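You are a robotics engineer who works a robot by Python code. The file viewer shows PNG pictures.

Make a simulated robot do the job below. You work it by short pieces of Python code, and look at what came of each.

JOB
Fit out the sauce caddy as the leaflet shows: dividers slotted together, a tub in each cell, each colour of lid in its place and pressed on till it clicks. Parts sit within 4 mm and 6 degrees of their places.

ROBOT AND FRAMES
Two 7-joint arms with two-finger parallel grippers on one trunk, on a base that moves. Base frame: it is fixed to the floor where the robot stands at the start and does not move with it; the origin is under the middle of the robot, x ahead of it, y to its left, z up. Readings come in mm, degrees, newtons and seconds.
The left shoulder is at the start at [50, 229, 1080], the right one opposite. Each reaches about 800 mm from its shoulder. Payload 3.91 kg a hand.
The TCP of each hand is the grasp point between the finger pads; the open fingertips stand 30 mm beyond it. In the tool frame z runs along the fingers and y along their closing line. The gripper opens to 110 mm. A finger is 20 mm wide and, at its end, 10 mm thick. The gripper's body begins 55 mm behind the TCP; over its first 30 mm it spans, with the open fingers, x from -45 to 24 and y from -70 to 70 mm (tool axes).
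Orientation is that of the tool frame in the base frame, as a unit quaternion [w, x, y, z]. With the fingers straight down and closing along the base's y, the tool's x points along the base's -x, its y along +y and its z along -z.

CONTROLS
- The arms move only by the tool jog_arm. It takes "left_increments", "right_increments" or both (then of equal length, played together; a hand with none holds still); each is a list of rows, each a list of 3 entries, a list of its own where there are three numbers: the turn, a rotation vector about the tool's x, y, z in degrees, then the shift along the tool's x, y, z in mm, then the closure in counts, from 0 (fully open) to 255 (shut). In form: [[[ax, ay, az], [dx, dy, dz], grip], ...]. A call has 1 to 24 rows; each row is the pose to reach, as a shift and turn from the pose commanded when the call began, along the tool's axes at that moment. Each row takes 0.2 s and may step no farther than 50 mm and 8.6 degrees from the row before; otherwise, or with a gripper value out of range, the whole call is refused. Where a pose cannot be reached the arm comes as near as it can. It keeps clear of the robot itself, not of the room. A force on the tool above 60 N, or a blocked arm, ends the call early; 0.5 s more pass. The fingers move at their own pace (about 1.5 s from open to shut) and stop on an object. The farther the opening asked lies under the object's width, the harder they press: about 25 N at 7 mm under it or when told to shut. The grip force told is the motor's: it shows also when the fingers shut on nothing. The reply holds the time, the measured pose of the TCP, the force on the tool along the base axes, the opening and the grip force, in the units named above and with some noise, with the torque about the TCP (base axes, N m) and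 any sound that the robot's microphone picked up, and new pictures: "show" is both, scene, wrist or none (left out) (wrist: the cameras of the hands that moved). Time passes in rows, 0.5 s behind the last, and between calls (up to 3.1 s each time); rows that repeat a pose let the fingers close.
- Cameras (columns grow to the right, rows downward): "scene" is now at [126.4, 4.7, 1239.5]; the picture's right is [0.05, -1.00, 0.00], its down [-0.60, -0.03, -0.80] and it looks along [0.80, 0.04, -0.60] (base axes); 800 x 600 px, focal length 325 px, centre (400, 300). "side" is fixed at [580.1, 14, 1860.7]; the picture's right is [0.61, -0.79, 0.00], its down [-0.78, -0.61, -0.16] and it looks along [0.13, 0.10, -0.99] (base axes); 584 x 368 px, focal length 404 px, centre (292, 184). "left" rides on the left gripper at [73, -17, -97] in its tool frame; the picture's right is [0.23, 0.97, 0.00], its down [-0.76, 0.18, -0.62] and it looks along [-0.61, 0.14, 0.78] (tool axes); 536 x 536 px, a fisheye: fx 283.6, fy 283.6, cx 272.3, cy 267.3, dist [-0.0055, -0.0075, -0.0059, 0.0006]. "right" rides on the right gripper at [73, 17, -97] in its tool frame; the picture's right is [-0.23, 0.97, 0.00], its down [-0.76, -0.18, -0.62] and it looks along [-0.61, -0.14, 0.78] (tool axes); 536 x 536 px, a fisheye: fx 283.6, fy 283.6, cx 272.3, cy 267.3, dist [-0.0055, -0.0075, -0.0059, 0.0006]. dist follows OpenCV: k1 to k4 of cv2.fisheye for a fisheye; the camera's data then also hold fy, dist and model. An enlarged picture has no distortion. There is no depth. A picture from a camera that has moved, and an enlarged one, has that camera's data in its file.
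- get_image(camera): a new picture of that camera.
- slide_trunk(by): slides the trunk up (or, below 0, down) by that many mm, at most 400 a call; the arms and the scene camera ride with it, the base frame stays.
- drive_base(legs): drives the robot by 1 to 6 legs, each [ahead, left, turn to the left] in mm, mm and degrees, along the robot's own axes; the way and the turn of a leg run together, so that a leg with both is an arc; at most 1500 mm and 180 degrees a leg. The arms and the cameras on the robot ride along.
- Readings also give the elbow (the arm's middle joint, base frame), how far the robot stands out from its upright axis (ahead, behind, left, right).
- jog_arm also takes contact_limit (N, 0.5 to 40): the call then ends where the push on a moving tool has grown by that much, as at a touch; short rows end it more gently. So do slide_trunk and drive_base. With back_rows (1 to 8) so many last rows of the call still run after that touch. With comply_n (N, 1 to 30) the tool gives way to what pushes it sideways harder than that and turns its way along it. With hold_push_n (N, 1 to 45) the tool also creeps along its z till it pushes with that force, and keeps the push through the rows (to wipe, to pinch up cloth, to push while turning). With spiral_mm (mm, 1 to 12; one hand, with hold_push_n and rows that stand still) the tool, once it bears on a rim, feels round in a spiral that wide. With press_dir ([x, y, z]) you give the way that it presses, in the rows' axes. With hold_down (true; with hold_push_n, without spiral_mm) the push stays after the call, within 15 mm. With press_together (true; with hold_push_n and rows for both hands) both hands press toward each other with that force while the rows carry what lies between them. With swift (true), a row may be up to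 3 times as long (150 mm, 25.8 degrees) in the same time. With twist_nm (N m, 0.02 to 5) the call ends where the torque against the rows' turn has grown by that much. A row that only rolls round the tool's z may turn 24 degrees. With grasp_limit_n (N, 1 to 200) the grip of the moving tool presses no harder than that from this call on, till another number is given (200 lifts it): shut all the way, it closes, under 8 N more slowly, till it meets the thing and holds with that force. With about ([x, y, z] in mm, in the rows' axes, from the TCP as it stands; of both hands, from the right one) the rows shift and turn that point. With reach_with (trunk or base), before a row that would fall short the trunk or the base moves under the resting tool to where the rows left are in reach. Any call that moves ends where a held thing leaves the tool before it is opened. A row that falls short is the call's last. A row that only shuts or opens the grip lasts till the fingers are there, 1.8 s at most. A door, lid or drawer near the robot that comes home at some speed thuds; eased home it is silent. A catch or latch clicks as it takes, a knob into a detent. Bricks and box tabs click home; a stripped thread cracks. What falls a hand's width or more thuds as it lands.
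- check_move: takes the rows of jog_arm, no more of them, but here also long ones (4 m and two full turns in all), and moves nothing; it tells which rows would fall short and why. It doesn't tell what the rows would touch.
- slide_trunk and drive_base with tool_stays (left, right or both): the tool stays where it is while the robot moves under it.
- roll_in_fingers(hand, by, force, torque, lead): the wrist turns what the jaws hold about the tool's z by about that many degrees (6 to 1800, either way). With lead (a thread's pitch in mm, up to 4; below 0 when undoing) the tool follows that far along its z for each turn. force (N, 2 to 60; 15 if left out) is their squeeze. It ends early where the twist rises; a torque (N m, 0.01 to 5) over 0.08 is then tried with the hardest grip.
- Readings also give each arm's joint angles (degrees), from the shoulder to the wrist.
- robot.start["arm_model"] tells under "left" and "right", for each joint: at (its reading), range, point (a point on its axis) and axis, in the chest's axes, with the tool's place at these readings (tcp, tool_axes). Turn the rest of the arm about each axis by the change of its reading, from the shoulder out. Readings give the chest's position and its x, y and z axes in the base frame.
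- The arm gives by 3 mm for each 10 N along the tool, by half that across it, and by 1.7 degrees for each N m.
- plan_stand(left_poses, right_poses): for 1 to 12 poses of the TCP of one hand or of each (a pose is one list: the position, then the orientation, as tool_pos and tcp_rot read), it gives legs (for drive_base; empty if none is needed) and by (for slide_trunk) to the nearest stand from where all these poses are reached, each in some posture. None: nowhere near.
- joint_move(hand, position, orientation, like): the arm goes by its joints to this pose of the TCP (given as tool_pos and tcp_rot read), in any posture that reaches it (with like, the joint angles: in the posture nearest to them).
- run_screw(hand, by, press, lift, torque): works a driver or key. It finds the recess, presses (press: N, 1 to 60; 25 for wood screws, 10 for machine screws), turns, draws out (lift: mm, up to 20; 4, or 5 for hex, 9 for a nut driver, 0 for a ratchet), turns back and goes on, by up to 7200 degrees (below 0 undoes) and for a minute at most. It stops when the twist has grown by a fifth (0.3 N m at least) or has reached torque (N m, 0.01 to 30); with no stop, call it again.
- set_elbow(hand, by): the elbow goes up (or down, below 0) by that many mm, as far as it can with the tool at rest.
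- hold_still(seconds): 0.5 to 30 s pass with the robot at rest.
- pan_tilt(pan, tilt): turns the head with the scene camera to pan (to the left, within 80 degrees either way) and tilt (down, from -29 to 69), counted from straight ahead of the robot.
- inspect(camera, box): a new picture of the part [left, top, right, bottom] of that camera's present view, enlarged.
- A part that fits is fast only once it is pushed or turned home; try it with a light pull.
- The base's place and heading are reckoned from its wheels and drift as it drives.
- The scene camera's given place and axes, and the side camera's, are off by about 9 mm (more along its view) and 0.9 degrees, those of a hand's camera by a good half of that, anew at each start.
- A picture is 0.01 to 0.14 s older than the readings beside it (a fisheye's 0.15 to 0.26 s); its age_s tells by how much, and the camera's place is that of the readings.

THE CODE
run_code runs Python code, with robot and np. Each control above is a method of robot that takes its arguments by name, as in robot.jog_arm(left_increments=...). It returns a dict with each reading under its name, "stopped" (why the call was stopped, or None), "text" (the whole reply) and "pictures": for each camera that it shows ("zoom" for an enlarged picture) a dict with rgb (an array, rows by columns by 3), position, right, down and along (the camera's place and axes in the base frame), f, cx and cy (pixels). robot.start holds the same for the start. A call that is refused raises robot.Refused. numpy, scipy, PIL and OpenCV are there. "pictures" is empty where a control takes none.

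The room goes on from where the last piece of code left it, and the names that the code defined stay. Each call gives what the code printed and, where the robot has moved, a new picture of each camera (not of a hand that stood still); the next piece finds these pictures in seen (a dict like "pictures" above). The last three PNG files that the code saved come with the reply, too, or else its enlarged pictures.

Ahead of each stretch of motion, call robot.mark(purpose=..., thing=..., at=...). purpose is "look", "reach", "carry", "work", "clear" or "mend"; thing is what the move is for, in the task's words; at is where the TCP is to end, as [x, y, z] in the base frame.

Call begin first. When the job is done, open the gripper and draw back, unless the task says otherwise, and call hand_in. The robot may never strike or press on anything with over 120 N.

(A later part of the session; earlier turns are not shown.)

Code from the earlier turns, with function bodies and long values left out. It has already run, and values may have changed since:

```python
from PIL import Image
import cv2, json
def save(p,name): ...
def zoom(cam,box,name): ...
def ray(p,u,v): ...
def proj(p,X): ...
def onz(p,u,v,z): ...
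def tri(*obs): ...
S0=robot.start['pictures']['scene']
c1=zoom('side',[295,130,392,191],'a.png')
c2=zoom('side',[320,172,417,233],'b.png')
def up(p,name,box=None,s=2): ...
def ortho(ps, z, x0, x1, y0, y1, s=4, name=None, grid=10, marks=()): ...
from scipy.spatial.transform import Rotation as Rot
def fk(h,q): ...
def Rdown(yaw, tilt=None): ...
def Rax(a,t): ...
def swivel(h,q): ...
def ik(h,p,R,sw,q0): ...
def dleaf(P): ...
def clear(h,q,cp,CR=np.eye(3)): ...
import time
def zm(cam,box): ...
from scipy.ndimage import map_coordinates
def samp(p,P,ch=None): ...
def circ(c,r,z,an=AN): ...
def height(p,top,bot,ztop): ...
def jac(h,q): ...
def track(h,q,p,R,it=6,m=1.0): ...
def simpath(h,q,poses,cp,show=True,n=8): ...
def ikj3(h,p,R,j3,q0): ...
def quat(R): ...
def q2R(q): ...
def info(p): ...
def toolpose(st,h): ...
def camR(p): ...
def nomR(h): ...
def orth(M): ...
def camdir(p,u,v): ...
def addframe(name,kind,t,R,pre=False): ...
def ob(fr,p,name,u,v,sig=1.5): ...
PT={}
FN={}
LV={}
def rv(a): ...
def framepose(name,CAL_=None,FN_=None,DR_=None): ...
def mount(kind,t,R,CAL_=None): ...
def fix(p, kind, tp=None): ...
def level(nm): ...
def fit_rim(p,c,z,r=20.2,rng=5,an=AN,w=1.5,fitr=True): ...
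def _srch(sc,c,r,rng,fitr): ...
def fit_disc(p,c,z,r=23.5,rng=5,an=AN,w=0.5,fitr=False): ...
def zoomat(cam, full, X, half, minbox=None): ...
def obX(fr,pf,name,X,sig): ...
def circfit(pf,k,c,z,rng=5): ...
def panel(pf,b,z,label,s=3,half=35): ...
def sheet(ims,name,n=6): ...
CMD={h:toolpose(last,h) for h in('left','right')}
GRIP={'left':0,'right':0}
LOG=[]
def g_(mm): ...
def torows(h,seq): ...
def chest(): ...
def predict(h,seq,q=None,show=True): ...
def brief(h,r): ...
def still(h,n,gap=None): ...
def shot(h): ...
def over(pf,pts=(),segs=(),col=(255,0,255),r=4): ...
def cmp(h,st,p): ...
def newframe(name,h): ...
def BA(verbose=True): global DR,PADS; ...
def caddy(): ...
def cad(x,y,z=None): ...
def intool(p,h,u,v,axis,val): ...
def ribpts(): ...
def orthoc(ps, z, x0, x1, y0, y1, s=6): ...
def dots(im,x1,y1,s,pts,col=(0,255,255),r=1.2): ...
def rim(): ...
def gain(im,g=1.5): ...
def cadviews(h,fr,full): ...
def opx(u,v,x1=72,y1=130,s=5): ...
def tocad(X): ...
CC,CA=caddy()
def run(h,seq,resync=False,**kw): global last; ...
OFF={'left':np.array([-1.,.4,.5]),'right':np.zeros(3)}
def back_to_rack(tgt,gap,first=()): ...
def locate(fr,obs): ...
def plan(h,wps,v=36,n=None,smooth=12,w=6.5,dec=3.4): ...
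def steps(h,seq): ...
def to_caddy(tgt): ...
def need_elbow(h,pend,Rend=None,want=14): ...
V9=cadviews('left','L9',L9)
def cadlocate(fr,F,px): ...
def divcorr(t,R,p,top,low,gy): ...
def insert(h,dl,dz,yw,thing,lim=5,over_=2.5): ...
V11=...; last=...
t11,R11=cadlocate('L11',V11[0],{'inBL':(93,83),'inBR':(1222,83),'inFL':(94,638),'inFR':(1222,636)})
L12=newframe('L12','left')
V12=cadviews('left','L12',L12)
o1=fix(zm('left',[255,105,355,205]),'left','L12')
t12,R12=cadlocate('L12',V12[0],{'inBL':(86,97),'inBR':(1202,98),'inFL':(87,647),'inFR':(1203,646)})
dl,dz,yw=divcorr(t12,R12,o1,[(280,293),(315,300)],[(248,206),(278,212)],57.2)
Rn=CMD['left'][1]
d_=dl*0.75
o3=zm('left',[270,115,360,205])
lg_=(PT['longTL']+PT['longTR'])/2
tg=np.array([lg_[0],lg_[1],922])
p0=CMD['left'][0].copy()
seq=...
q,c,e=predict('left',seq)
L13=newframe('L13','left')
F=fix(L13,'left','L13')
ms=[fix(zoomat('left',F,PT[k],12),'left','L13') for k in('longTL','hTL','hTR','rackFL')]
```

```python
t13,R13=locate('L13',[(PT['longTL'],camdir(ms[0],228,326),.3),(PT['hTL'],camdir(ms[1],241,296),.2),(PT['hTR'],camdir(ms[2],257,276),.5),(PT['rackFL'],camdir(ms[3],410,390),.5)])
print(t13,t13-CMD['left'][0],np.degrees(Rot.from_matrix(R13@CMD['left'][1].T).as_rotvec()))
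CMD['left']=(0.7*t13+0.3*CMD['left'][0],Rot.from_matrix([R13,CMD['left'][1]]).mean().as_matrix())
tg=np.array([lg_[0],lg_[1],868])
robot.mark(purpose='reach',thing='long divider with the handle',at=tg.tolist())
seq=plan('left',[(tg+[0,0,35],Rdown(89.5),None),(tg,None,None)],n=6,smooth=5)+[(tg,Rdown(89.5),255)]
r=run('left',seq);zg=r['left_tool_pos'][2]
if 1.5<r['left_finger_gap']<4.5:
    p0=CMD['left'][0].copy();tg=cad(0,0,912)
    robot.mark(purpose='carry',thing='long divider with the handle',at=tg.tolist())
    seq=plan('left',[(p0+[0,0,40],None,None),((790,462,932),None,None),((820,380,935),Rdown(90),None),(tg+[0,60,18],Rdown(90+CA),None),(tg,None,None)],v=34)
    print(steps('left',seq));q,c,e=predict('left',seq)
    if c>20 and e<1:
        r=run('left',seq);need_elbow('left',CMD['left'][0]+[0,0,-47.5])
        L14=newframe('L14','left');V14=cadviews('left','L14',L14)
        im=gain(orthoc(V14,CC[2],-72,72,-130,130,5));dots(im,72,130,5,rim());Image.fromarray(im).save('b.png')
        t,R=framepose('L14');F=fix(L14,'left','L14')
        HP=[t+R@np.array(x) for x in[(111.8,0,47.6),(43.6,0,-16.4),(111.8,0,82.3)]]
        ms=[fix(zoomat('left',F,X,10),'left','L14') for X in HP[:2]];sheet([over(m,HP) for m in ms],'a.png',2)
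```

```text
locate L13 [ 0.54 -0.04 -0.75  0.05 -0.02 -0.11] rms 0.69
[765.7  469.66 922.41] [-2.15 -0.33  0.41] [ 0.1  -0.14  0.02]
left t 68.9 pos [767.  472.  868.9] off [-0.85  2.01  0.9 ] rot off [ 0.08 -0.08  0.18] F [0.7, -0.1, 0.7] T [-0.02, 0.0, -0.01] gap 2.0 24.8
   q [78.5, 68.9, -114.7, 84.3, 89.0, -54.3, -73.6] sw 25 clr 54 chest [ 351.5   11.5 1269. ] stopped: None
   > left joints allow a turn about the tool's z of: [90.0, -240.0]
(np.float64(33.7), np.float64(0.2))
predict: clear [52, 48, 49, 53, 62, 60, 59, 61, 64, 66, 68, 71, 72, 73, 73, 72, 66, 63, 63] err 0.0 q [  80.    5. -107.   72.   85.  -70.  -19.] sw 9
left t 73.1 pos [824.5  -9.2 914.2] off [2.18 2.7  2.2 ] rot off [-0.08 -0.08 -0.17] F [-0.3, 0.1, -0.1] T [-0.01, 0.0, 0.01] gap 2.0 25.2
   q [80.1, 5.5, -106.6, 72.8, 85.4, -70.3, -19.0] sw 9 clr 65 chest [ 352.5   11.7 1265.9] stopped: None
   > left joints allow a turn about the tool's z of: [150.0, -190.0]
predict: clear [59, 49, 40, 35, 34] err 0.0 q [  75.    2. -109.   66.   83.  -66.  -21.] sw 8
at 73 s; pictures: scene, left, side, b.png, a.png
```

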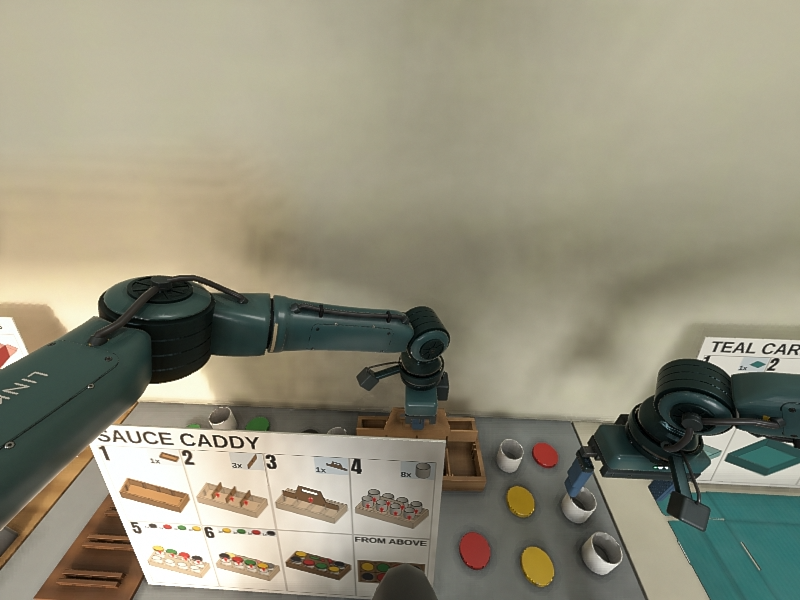

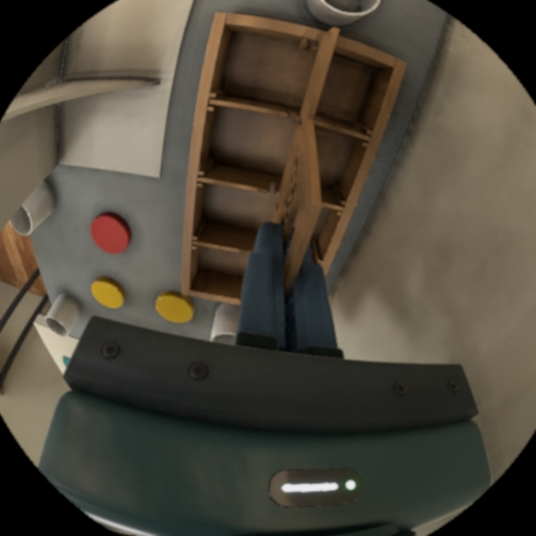

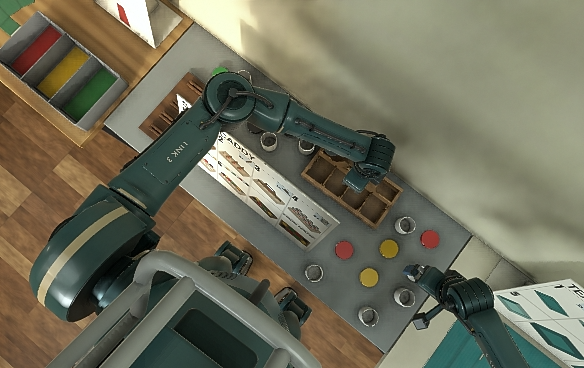

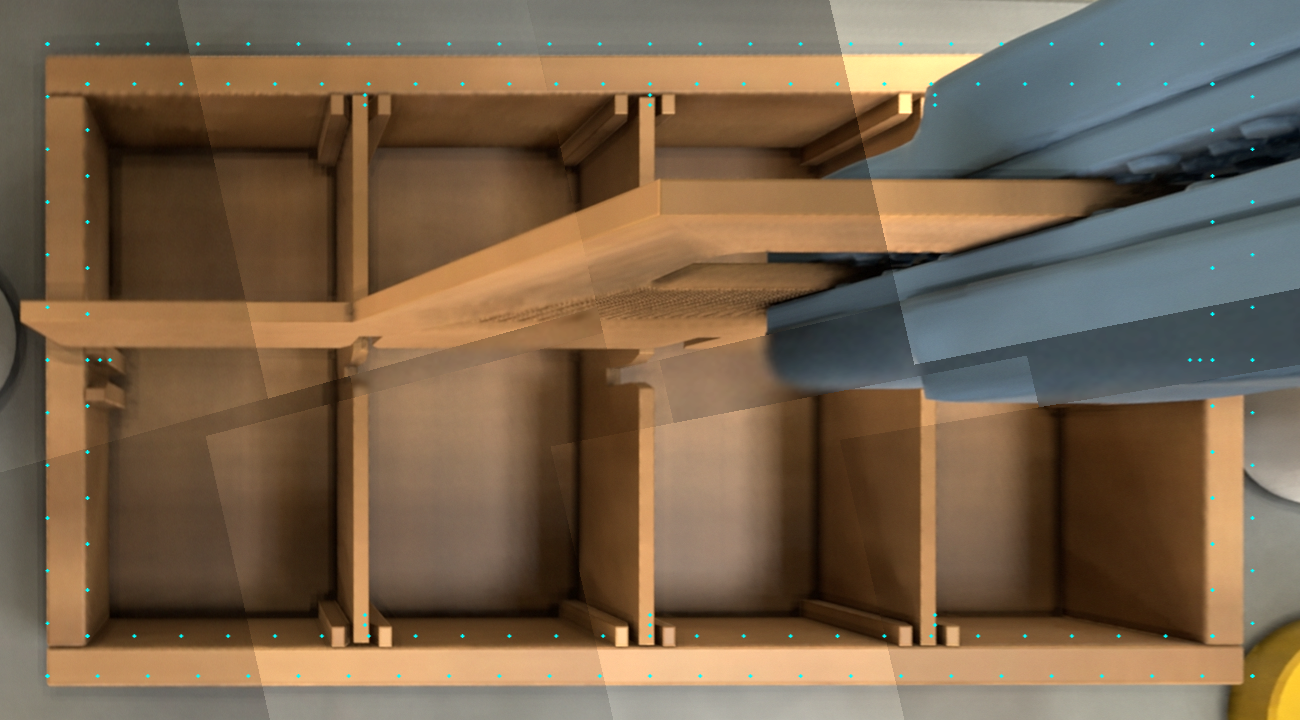

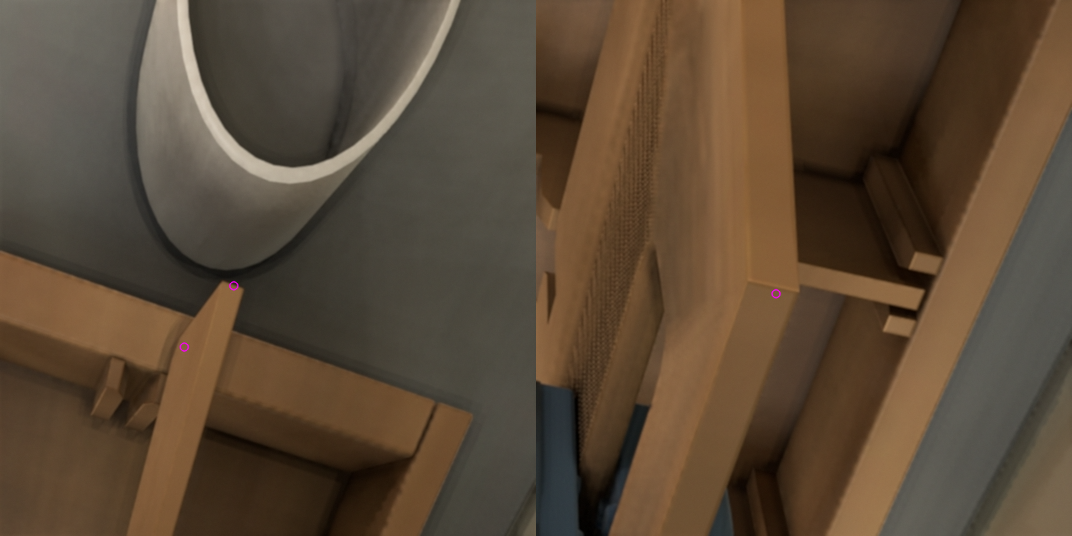

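```python
t14,R14=cadlocate('L14',V14[0],{'inBL':(84,96),'inFL':(86,646),'inFR':(1206,645),'FR':(1242,684),'BL':(46,56)})
A=intool(ms[0],'left',233,285,2,47.8);B=intool(ms[1],'left',238,286,2,-16.2);print(A,B)
def longcorr(t,R):
    a=tocad(t+R@(A+[0,0,34.8]));b=tocad(t+R@np.array([A[0]-223.6,2*0.1-A[1],A[2]+34.8]));print('bottom ends in caddy',a,b)
    m=(a+b)/2;yaw=np.degrees(np.arctan2(-(a-b)[0],(a-b)[1]));pitch=np.degrees(np.arctan2((a-b)[2],(a-b)[1]));print('yaw',yaw,'pitch',pitch)
    return rv([0,0,CA])@np.array([-m[0],0.1-m[1],0]),m[2],yaw,pitch
dl,hz,yw,pt=longcorr(t14,R14);print(dl,hz,t14-CMD['left'][0])
p0=CMD['left'][0].copy();Rn=rv([-pt*.7,0,-yw])@CMD['left'][1]
robot.mark(purpose='work',thing='long divider into the notches and end grooves',at=(p0+dl+[0,0,-hz-35]).tolist())
r=run('left',plan('left',[(p0+dl+[0,0,-(hz-2)],Rn,None)],n=3))
L15=newframe('L15','left');V15=cadviews('left','L15',L15)
im=gain(orthoc(V15,CC[2],-72,72,-130,130,5));dots(im,72,130,5,rim());Image.fromarray(im).save('b.png')
```

```text
locate L14 [ 1.96 -0.73  0.55 -0.03 -0.03 -0.03] rms 0.47
[111.89  -0.11  47.8 ] [ 43.93  -0.21 -16.2 ]
bottom ends in caddy [  4.63 113.98  12.51] [   4.21 -109.62   12.99]
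yaw -0.1074229887268837 pitch -0.12488067930498871
[-4.37 -2.19  0.  ] 12.748697443157653 [4.17 2.38 1.92]
left t 74.1 pos [819.3 -11.9 902.8] off [1.35 2.19 1.55] rot off [-0.25 -0.    0.05] F [-0.5, -0.5, 0.4] T [0.0, -0.01, -0.01] gap 2.0 24.9
   q [78.8, 4.9, -107.1, 72.4, 84.3, -69.5, -17.8] sw 8 clr 56 chest [ 352.5   11.7 1265.9] stopped: None
   > left joints allow a turn about the tool's z of: [150.0, -190.0]
at 74 s; pictures: scene, left, side, b.png
```

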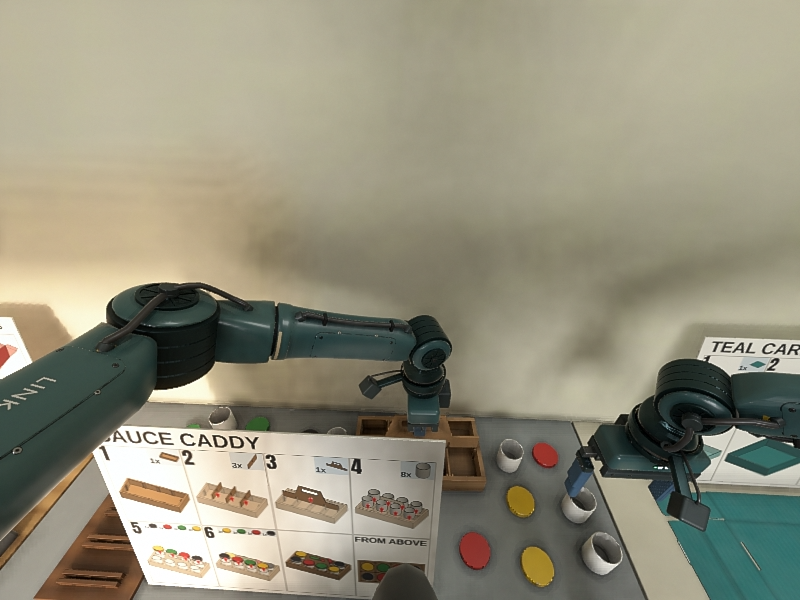

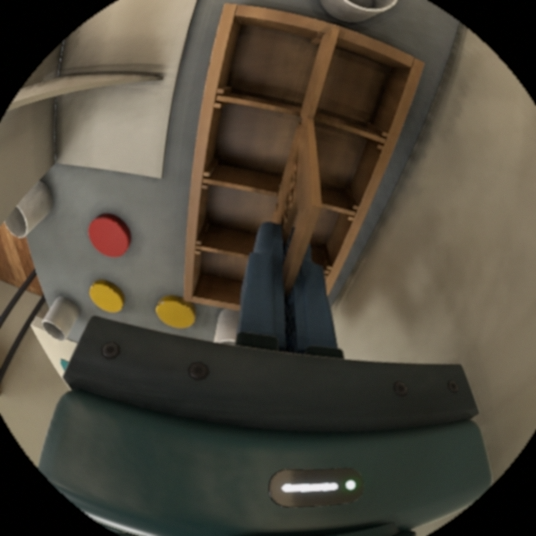

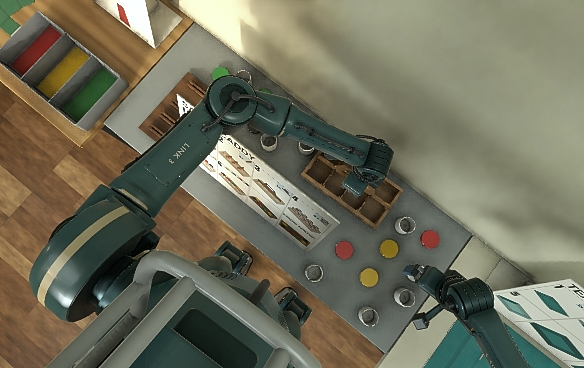

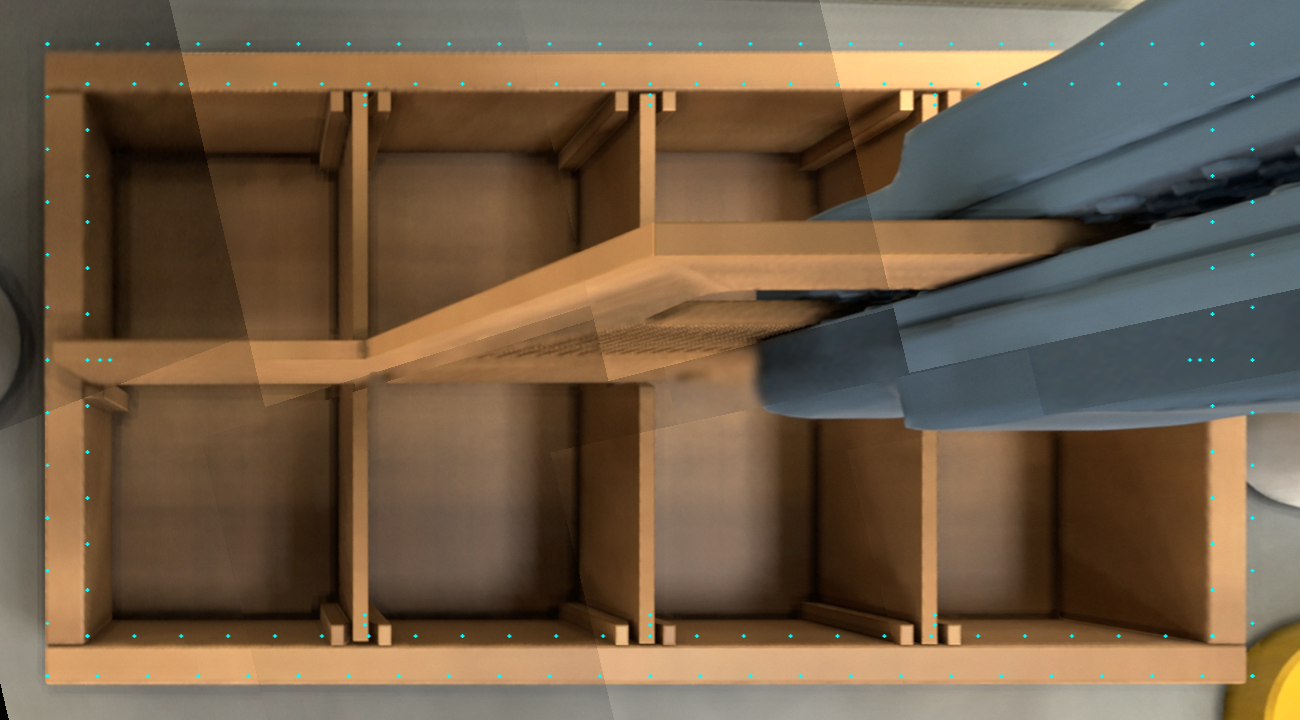

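```python
t15,R15=cadlocate('L15',V15[0],{'inBL':(83,92),'inFL':(85,645),'inFR':(1209,644),'FR':(1246,683),'BL':(45,53)})
dl,hz,yw,pt=longcorr(t15,R15);print(dl,hz,t15-CMD['left'][0])
```

```text
locate L15 [ 1.61 -0.8  -0.18 -0.03 -0.03 -0.03] rms 0.33
bottom ends in caddy [ -1.95 110.08   0.71] [  -0.78 -113.52    1.6 ]
yaw 0.29927823459336933 pitch -0.22990483377063045
[1.32 1.85 0.  ] 1.155451468704996 [2.88 0.68 1.07]
at 74 s; pictures: none, as the robot has not moved
```

```python
p0=CMD['left'][0].copy();Rn=rv([0.12,0,-0.2])@CMD['left'][1];d_=dl*0.8
r=run('left',[(p0+d_+[0,0,-d],Rn,255) for d in (0.3,2,4.5,8,12,16,19,22,26,30,33,35,36.5,38,39.5)],contact_limit=6)
print(p0-CMD['left'][0])
L16=newframe('L16','left');V16=cadviews('left','L16',L16)
im=gain(orthoc(V16,CC[2],-72,72,-130,130,5));dots(im,72,130,5,rim());Image.fromarray(im).save('b.png')
save(zm('scene',[425,395,515,500]),'a.png')
```

```text
left t 77.9 pos [819.7 -12.3 866.2] off [0.7  0.31 4.45] rot off [-0.13  0.24 -0.08] F [-0.3, 0.3, 1.1] T [-0.01, 0.0, -0.01] gap 2.0 25.1
   q [74.9, 3.0, -109.1, 67.4, 83.1, -66.3, -20.2] sw 8 clr 35 chest [ 352.3   11.4 1267. ] stopped: stopped in row 15 (left hand): the force on the tool changed by as much as was asked; the commanded pose now lies on the row's line, as far along as the tool got
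   > left joints allow a turn about the tool's z of: [150.0, -190.0]
   > stopped in row 15 (left hand): the force on the tool changed by as much as was asked; the commanded pose now lies on the row's line, as far along as the tool got
   cmd now [819.   -12.61 865.7 ] row 13
[-1.06 -1.48 35.55]
at 78 s; pictures: scene, left, side, b.png, a.png
```

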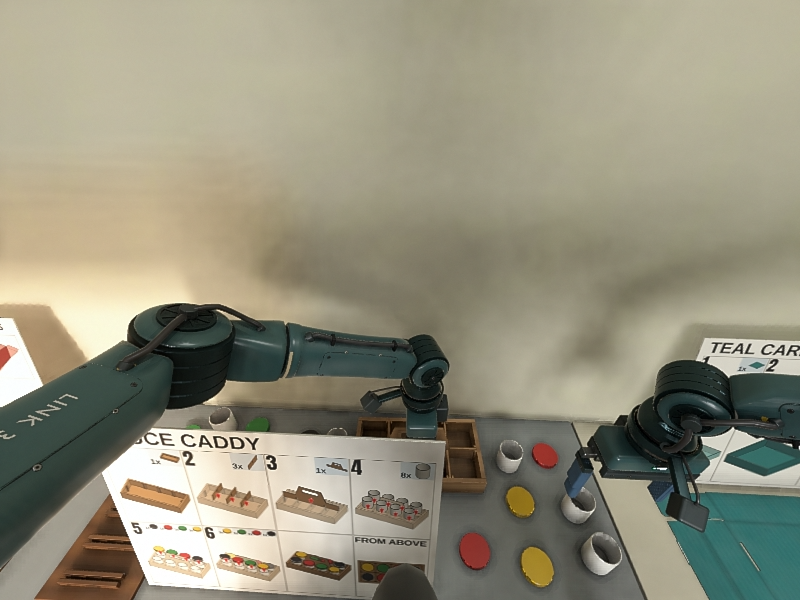

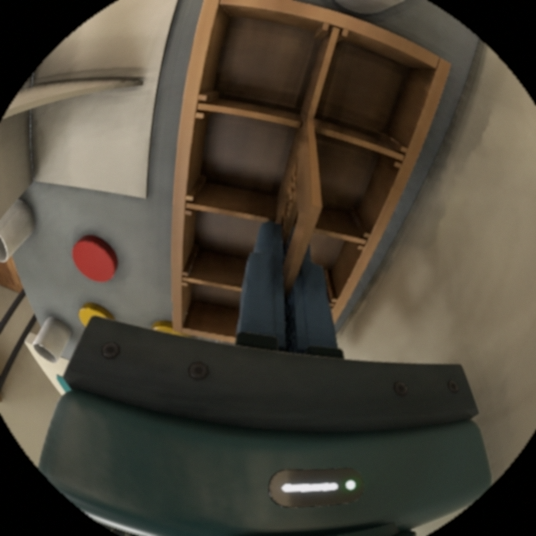

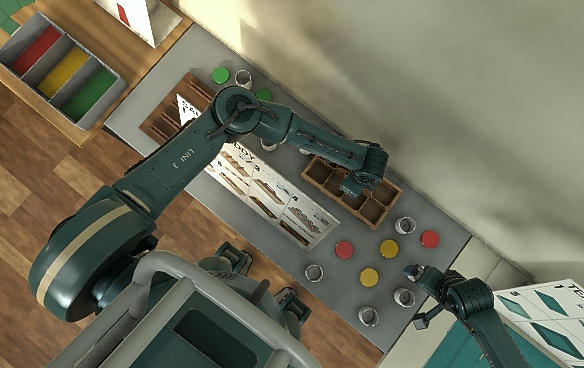

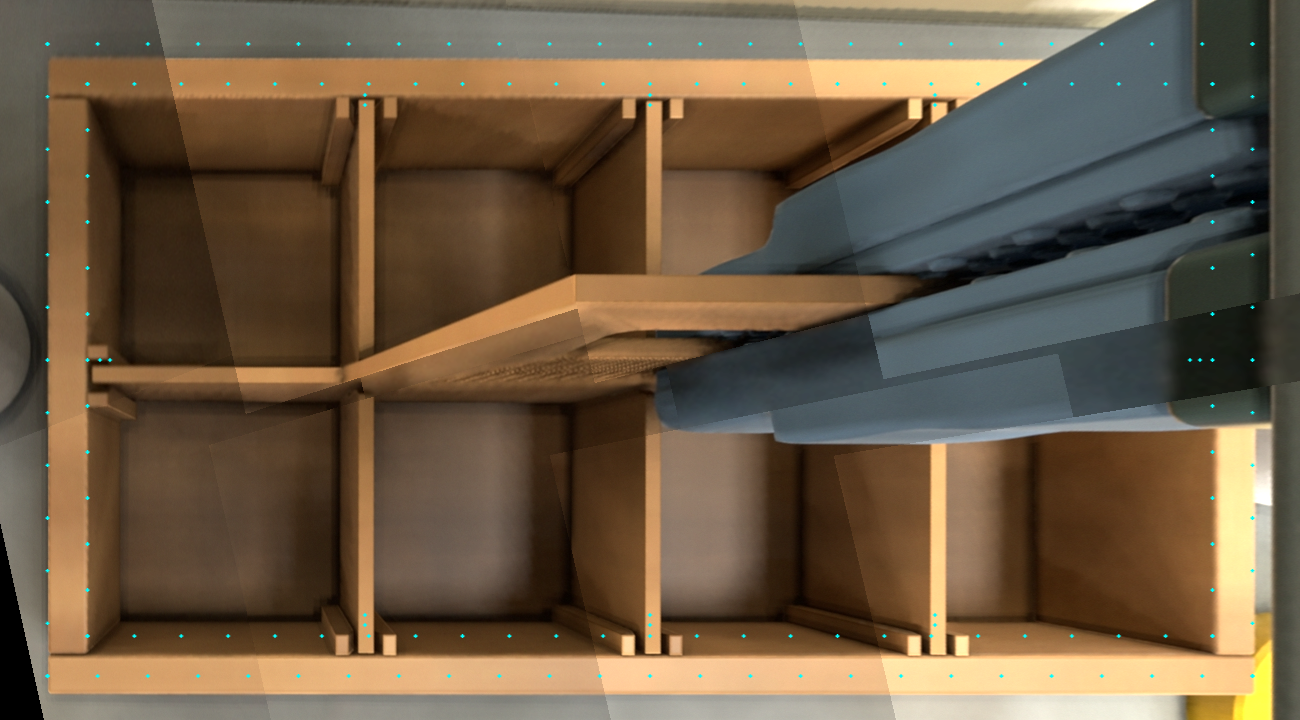

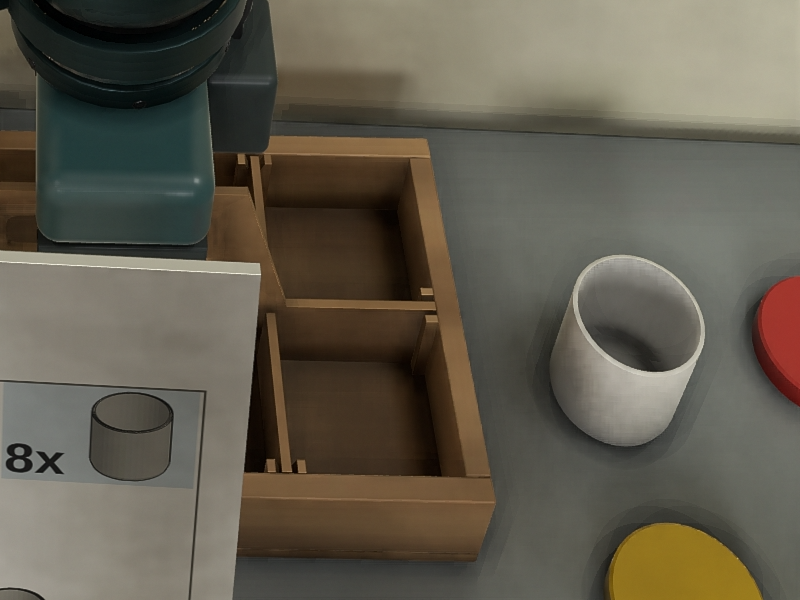

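```python
def Rl(yaw,lean=0):
    # lean: wrist tipped away from the leaflet (towards +x), about the closing line
    R=Rdown(yaw);y=R[:,1];s=1 if y[1]>=0 else -1
    return Rot.from_rotvec(y*s*np.radians(lean)).as_matrix()@R
def tcp_for(tip,R,depth=30): return np.array(tip)-R[:,2]*depth
CELL={r+str(i+1):(x,y) for r,x in(('B',28.4),('F',-28.4)) for i,y in enumerate((85.4,28.5,-28.5,-85.4))}
cp,CR=chest()
def clr(h,tip,yaw,lean,j3,q0):
    R=Rl(yaw,lean);q,e=ikj3(h,CR.T@(tcp_for(tip,R)-cp),CR.T@R,j3,q0);return '%4.0f%s'%(clear(h,q,cp,CR),'!' if e>1 else ' '),q
for h,q0,items in (('left',[80,20,-115,80,85,-60,50],[('tF',PT['tF']-[0,0,11],140),('tG',PT['tG']-[0,0,11],180),('tH',PT['tH']-[0,0,11],160),('k1',PT['k1']-[0,0,6],180),('k2',PT['k2']-[0,0,6],180),('g1',PT['g1']-[0,0,6],180),('g2',PT['g2']-[0,0,6],180)]+[(k,cad(*CELL[k],822),180) for k in('B1','B2','B4','F1','F2','F3')]),
                   ('right',[85,20,-115,90,-90,60,-120],[(k,PT[k]-[0,0,11],y) for k,y in(('tA',180),('tA',230),('tB',180),('tB',230),('tC',180),('tE',180))]+[('r1',PT['r1']-[0,0,6],180),('r1',PT['r1']-[0,0,6],230)]+[(k,cad(*CELL[k],822),180) for k in('B1','B3','F1','F2','F3','F4')])):
    for nm,tip,yaw in items:
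        o=[]
        for lean in(0,10,15):
            for j3 in(-108,-130): s,q=clr(h,tip,yaw,lean,j3,q0);o.append(s)
            o.append('|')
        print(h,nm,yaw,''.join(o),q.round())
```

```text
left tF 140   19   49 |  28   59 |  29   60 | [  83.   10. -130.   63.  107.  -65.    9.]
left tG 180  -15    7 |   2   29 |   8   37 | [  85.   32. -130.   81.  106.  -58.   42.]
left tH 160   27   43 |  27   48 |  25   46 | [  79.   30. -130.   43.  116.  -68.  -12.]
left k1 180    0   32 |  10   41 |  11   39 | [  77.   17. -130.   52.  119.  -62.   27.]
left k2 180  -29   -4 | -12   15 |  -7   21 | [  80.   34. -130.   70.  109.  -57.   29.]
left g1 180    1   28 |   9   33 |   8   27 | [  74.   23. -130.   36.  124.  -67.    7.]
left g2 180   36   40 |  17   24 |  -6    1 | [  68.   29. -130.   21.  130.  -70.  -14.]
left B1 180   33   63 |  37   67 |  35   61 | [  80.    0. -130.   46.  124.  -67.   36.]
left B2 180   32   60 |  32   56 |  25   43 | [  76.  -10. -130.   31.  126.  -71.   35.]
left B4 180    7   19!|   8!  14!|   9!  14!| [  69.  -23. -115.   17.  110.  -71.   39.]
left F1 180   13   29 |  26   49 |  28   59 | [  84.    7. -130.   67.  117.  -59.   50.]
left F2 180   16   31 |  26   51 |  27   55 | [  82.   -2. -130.   59.  120.  -61.   50.]
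left F3 180   14   35 |  21   45 |  19   42 | [  79.  -12. -130.   45.  124.  -65.   49.]
right tA 180   17   17 |   1    1 |   6    6 | [  79.   21. -130.  115. -104.   54.  -82.]
right tA 230   33   33 |  17   17 |   7    7 | [  79.   11. -130.  113. -106.   65. -122.]
right tB 180  144  144 | 143  143 | 143  143 | [  78.   58. -130.  122. -111.   58. -111.]
right tB 230  158  158 | 142  142 | 130  130 | [  75.   51. -130.  125. -123.   69. -144.]
right tC 180  189  189 | 189  189 | 190  190 | [  84.   55. -130.  104.  -93.   57. -133.]
right tE 180  131  131 | 142  142 | 149  149 | [  84.   23. -130.   67.  -66.   61. -145.]
right r1 180    4    4 |  26   26 |  26   26 | [  79.   22. -130.   96.  -90.   51. -108.]
right r1 230    3    3 |   3    3 |   2    3 | [  79.   15. -130.   96.  -99.   61. -144.]
right B1 180   32   44 |   8   16 |   9!  13!| [  69.  -23. -127.   12.  -57.   75. -147.]
right B3 180   86   86 | 102  104 |  99  100 | [  79.   -3. -130.   41.  -55.   68. -145.]
right F1 180   17   29 |  28   41 |  28   39 | [  78.  -14. -130.   43.  -56.   66. -131.]
right F2 180   31   31 |  51   51 |  61   62 | [  82.   -4. -130.   56.  -59.   62. -130.]
right F3 180   32   32 |  52   52 |  63   63 | [  84.    5. -130.   65.  -62.   60. -131.]
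right F4 180   49   49 |  66   66 |  75   75 | [  85.   13. -130.   70.  -65.   59. -134.]
at 78 s; pictures: none, as the robot has not moved
```

```python
save(zm('scene',[560,340,740,540]),'a.png')
save(zm('side',[330,130,430,210]),'b.png')
save(zm('right',[200,250,420,350]),'c.png')
```

```text
at 78 s; pictures: a.png, b.png, c.png
```

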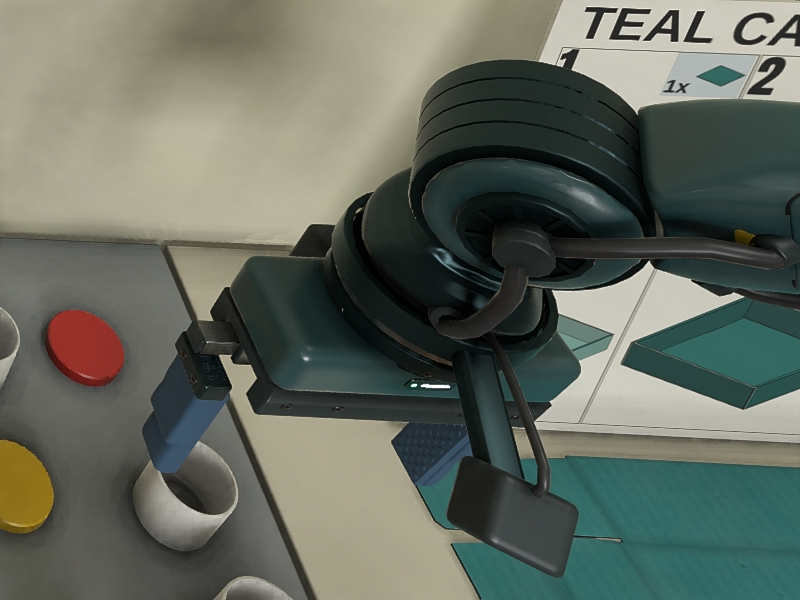

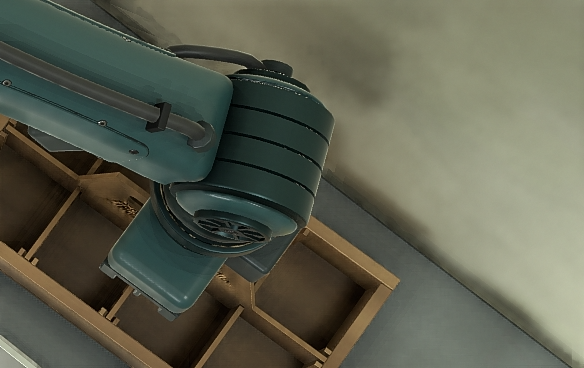

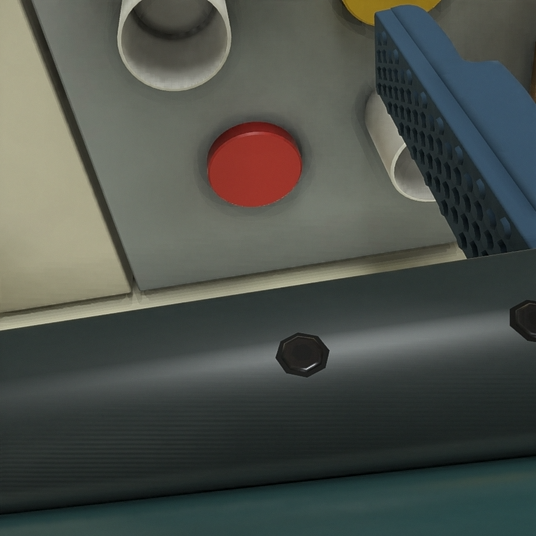

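```python
F0=fix(S0,'scene','S0')
im=ortho(F0,0,700,1200,-300,600,1.2,'a.png',grid=25)
up(S0,'b.png',box=[250,395,530,450],s=4)
```

```text
at 78 s; pictures: a.png, b.png
```

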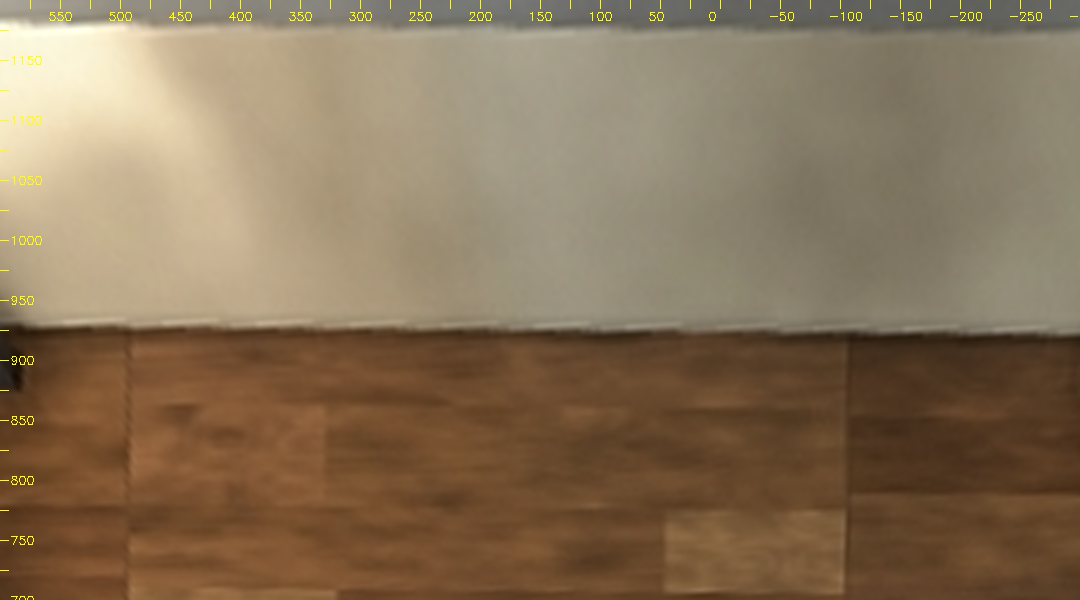

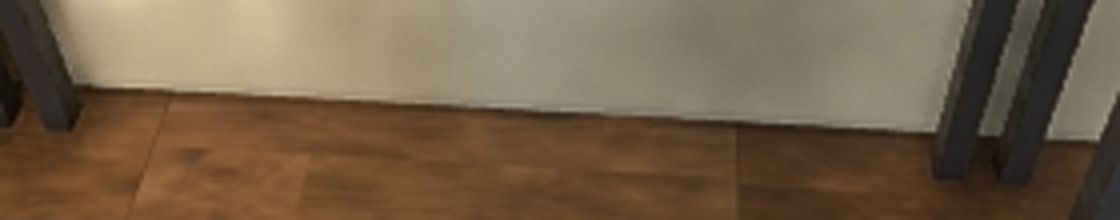

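```python
t16,R16=cadlocate('L16',V16[0],{'inBL':(87,99),'inFL':(88,654),'inFR':(1215,655),'FR':(1254,694),'BL':(49,59)})
print(t16-CMD['left'][0])
CMD['left']=(CMD['left'][0]+[2.5,0.3,0.7],CMD['left'][1]);OFF['left']=np.array([-.5,0,0.])
ZT=LV['tub'];ZL=LV['lid'];print(ZT,ZL)
p0=CMD['left'][0].copy();R1=Rl(140);tg=tcp_for(PT['tF']-[0,0,11],R1)
robot.mark(purpose='reach',thing='tub (left, nearest)',at=tg.tolist())
seq=still('left',1,20);GRIP['left']=g_(20)
seq+=plan('left',[(p0+[0,0,58],None,None),(p0+[2,50,66],Rdown(102),56),(tg+[0,-25,55],Rdown(130),None),(tg+[0,0,25],R1,None),(tg,None,None)],v=30,smooth=8)
seq+=[(tg,R1,255)]
q,c,e=predict('left',seq);print(steps('left',seq))
if c>10 and e<1: r=run('left',seq,grasp_limit_n=10)
```

```text
locate L16 [ 3.43  0.07 -0.67 -0.04 -0.03  0.06] rms 0.43
[3.67 0.16 0.7 ]
826.8602308993846 788.617470861362
predict: clear [35, 41, 57, 71, 72, 72, 70, 65, 60, 53, 41, 30, 24, 22, 22] err 0.0 q [  74.   26. -110.   80.   79.  -61.   19.] sw 13
(np.float64(28.7), np.float64(6.4))
left t 82.5 pos [825.9 148.5 847.3] off [-1.4   2.31  1.44] rot off [ 0.07 -0.15 -0.13] F [0.2, 0.6, 0.4] T [0.0, -0.03, 0.0] gap 41.3 9.0
   q [74.0, 27.0, -109.7, 80.7, 78.8, -61.6, 19.2] sw 12 clr 22 chest [ 352.    11.9 1268.7] stopped: None
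   > left joints allow a turn about the tool's z of: [190.0, -150.0]
at 82 s; pictures: scene, left, side
```

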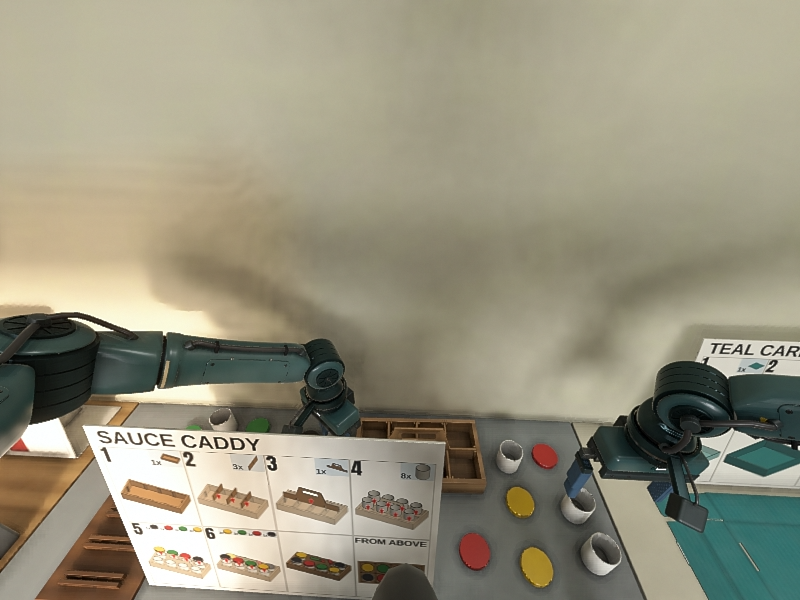

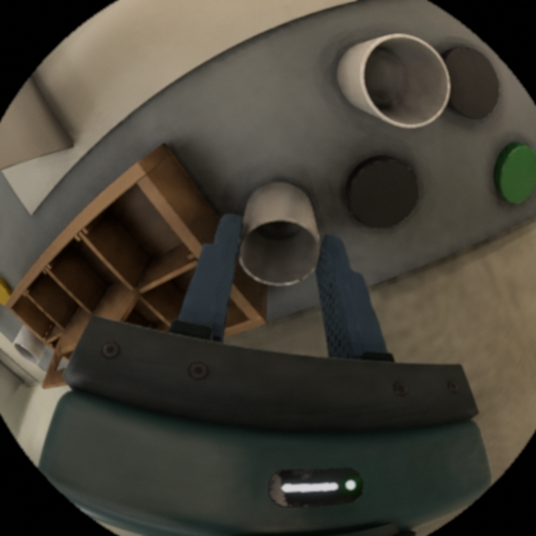

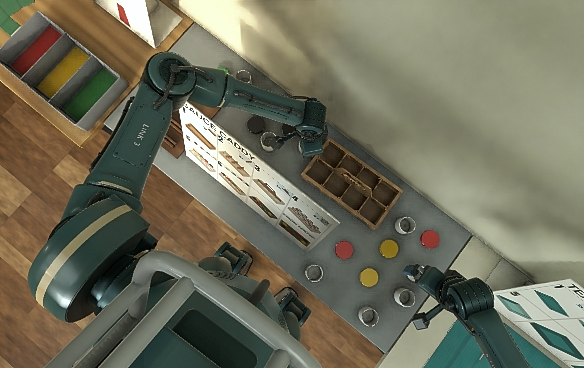

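```python
def sideviews():
    return [fix(zm('side',b),'side','side') for b in([295,130,392,191],[320,172,417,233],[310,150,407,211])]
def grey(p):
    if '_g' not in p: p['_g']=cv2.GaussianBlur(np.log(p['rgb'].astype(np.float32).sum(2)+30),(0,0),1.0)
    return p['_g']
def sampv(ps,P):
    out=np.full(len(P),np.nan);src=np.full(len(P),-1)
    for i,p in enumerate(ps):
        uv=proj(p,P)-.5;h,w=p['rgb'].shape[:2];m=(uv[:,0]>2)&(uv[:,0]<w-3)&(uv[:,1]>2)&(uv[:,1]<h-3)&((P-p['position'])@p['along']>0)
        out[m]=map_coordinates(grey(p),[uv[m,1],uv[m,0]],order=1);src[m]=i
    return out,src
def edgemodel():
    E=[] # point, normal towards the darker side
    for sx in(-1,1):
        for y in np.arange(-106,107,4.):
            if min(abs(y-g) for g in(-57,0,57))>8: E.append((sx*55.2,y,-sx,0))
            E.append((sx*63.2,y,sx,0))
    for sy in(-1,1):
        for x in np.arange(-52,53,3.):
            if abs(x)>8: E.append((x,sy*112.4,0,-sy))
            E.append((x,sy*120.4,0,sy))
    for g in(-57,0,57):
        for x in np.arange(-48,49,4.):
            if abs(x)>7: E+=[(x,g+1.5,0,1),(x,g-1.5,0,-1)]
    return np.array(E)
EM=edgemodel()
def cadfit(ps,rng=4.,useyaw=True,zfit=True):
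    # where the rim appears, as a shift (x,y,z,yaw) of the model in the caddy's axes
    Z=rv([0,0,CA])
    def sc(d):
        Y=rv([0,0,d[3]]);P=np.c_[EM[:,:2],np.zeros(len(EM))]@Y.T+[d[0],d[1],d[2]];N=np.c_[EM[:,2:],np.zeros(len(EM))]
        a,s1=sampv(ps,(P-0.45*N)@Z.T+CC);b,s2=sampv(ps,(P+0.45*N)@Z.T+CC);v=np.where((s1==s2)&(s1>=0),a-b,0)
        return np.mean(np.sqrt(np.clip(np.abs(v),0,0.35))*np.where(v>0,1,0.35))
    g=np.arange(-rng,rng+.01,0.6)
    best=max(((sc((x,y,0,0)),x,y) for x in g for y in g));d=np.array([best[1],best[2],0,0.]);s=best[0]
    from scipy.optimize import minimize
    out=[]
    for z0 in((-1.2,0,1.2) if zfit else (0,)):
        c=tocad(ps[0]['position']);d0=d+np.r_[c[:2]/c[2]*z0,z0,0]
        f=lambda e:-sc((e[0],e[1],e[2] if zfit else 0,e[3]))+0.0006*(e[2]/1.2)**2+0.0003*(e[3]/.3)**2
        r=minimize(f,d0,method='Nelder-Mead',options=dict(initial_simplex=np.vstack([d0,d0+np.diag([.5,.5,.6,.2])]),xatol=.03,fatol=1e-5,maxfev=220));out.append((r.fun,r.x))
    f,x=min(out,key=lambda o:o[0]);return x,-f
t0=time.time();SV=sideviews();d,s=cadfit(SV,zfit=False);print('now',d,s,time.time()-t0)
d0_,s=cadfit([fix(c1,'side','side'),fix(c2,'side','side')],zfit=False);print('at start',d0_,s)
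for nm,V in(('L9',V9),('L11',V11),('L12',V12),('L14',V14),('L16',V16)): print(nm,cadfit(V),-FN[nm][:3])
im=gain(orthoc(SV,CC[2],-72,72,-130,130,5));dots(im,72,130,5,rim());Image.fromarray(im).save('b.png')
```

```text
now [-3.51  1.54  0.22 -0.15] 0.49831445387403406 2.9052271842956543
at start [-0.08  0.24  0.41  0.  ] 0.36457358758116326
L9 (array([ 0.41, -0.03, -0.24,  0.2 ]), np.float64(0.3406139448173271)) [ 0.3  -0.14  0.05]
L11 (array([-0.24, -1.49,  0.46,  0.08]), np.float64(0.39927534709181906)) [-0.35 -1.27  0.7 ]
L12 (array([-1.85,  0.8 , -1.06,  0.05]), np.float64(0.39692270623482373)) [-1.95  0.82 -0.78]
L14 (array([-2.04,  0.72, -0.73,  0.01]), np.float64(0.41851442757492724)) [-1.96  0.73 -0.55]
L16 (array([-3.53, -0.06,  0.64, -0.17]), np.float64(0.4414048681913639)) [-3.43 -0.07  0.67]
at 82 s; pictures: b.png
```

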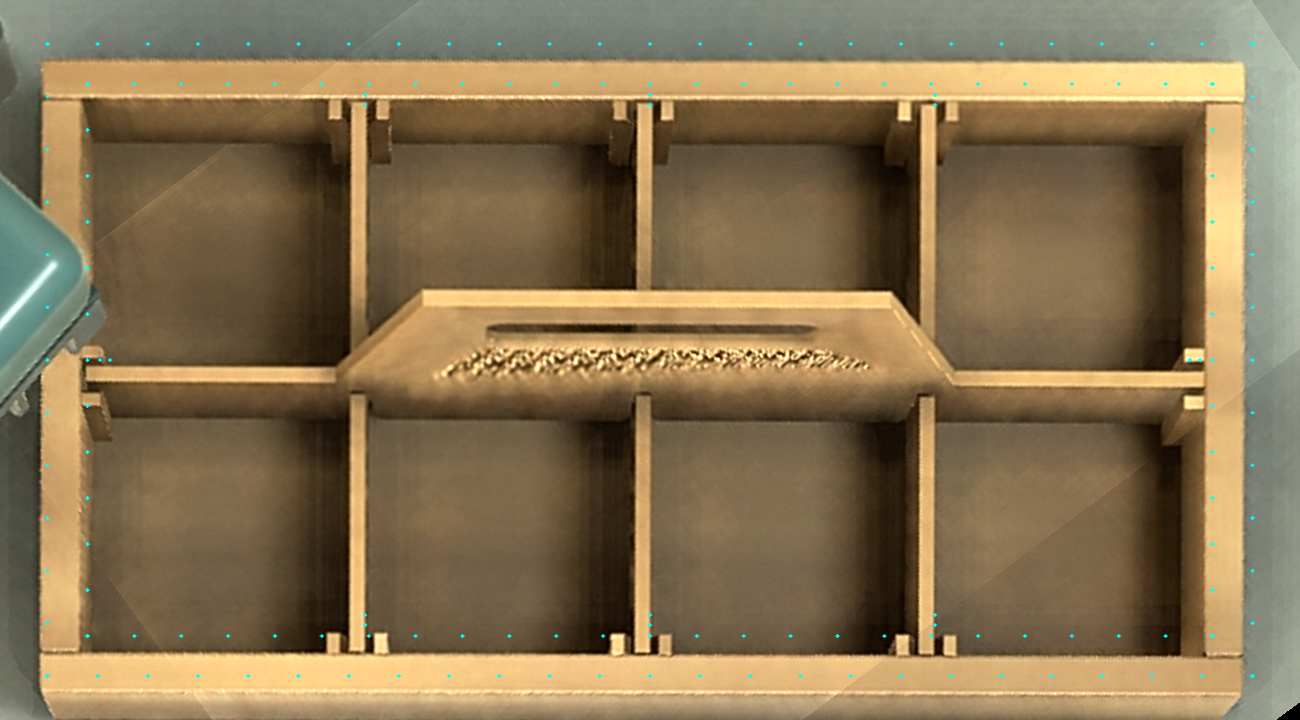

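```python
Dn=fix(robot.get_image(camera='side')['pictures']['side'],'side','side')
for k in('tE','tA','tH'):
    pf=fix(zoomat('side',Dn,PT[k],30),'side','side');b,s=circfit(pf,k,PT[k],ZT,4);print(k,b[:2]-PT[k][:2],s)
def setcaddy(d):
    global CC,CA
    CC=CC+rv([0,0,CA])@np.array([d[0],d[1],0]);CA+=d[3];print('caddy',CC,CA)
CC_start=CC.copy();setcaddy(d-d0_*[1,1,0,1]*0.5)
Sn=fix(zm('scene',[355,405,495,505]),'scene');print('scene',cadfit([Sn],zfit=False))
```

```text
tE [-0.08  0.  ] 12.066285
tA [-0.08 -0.08] 12.0531
tH [0.08 0.  ] 8.196557
caddy [818.8  -10.57 818.57] 1.311236745575479
scene (array([0.03, 0.23, 0.33, 0.01]), np.float64(0.33728965173745207))
at 82 s; pictures: 261_zoom.png, 262_zoom.png, 263_zoom.png
```

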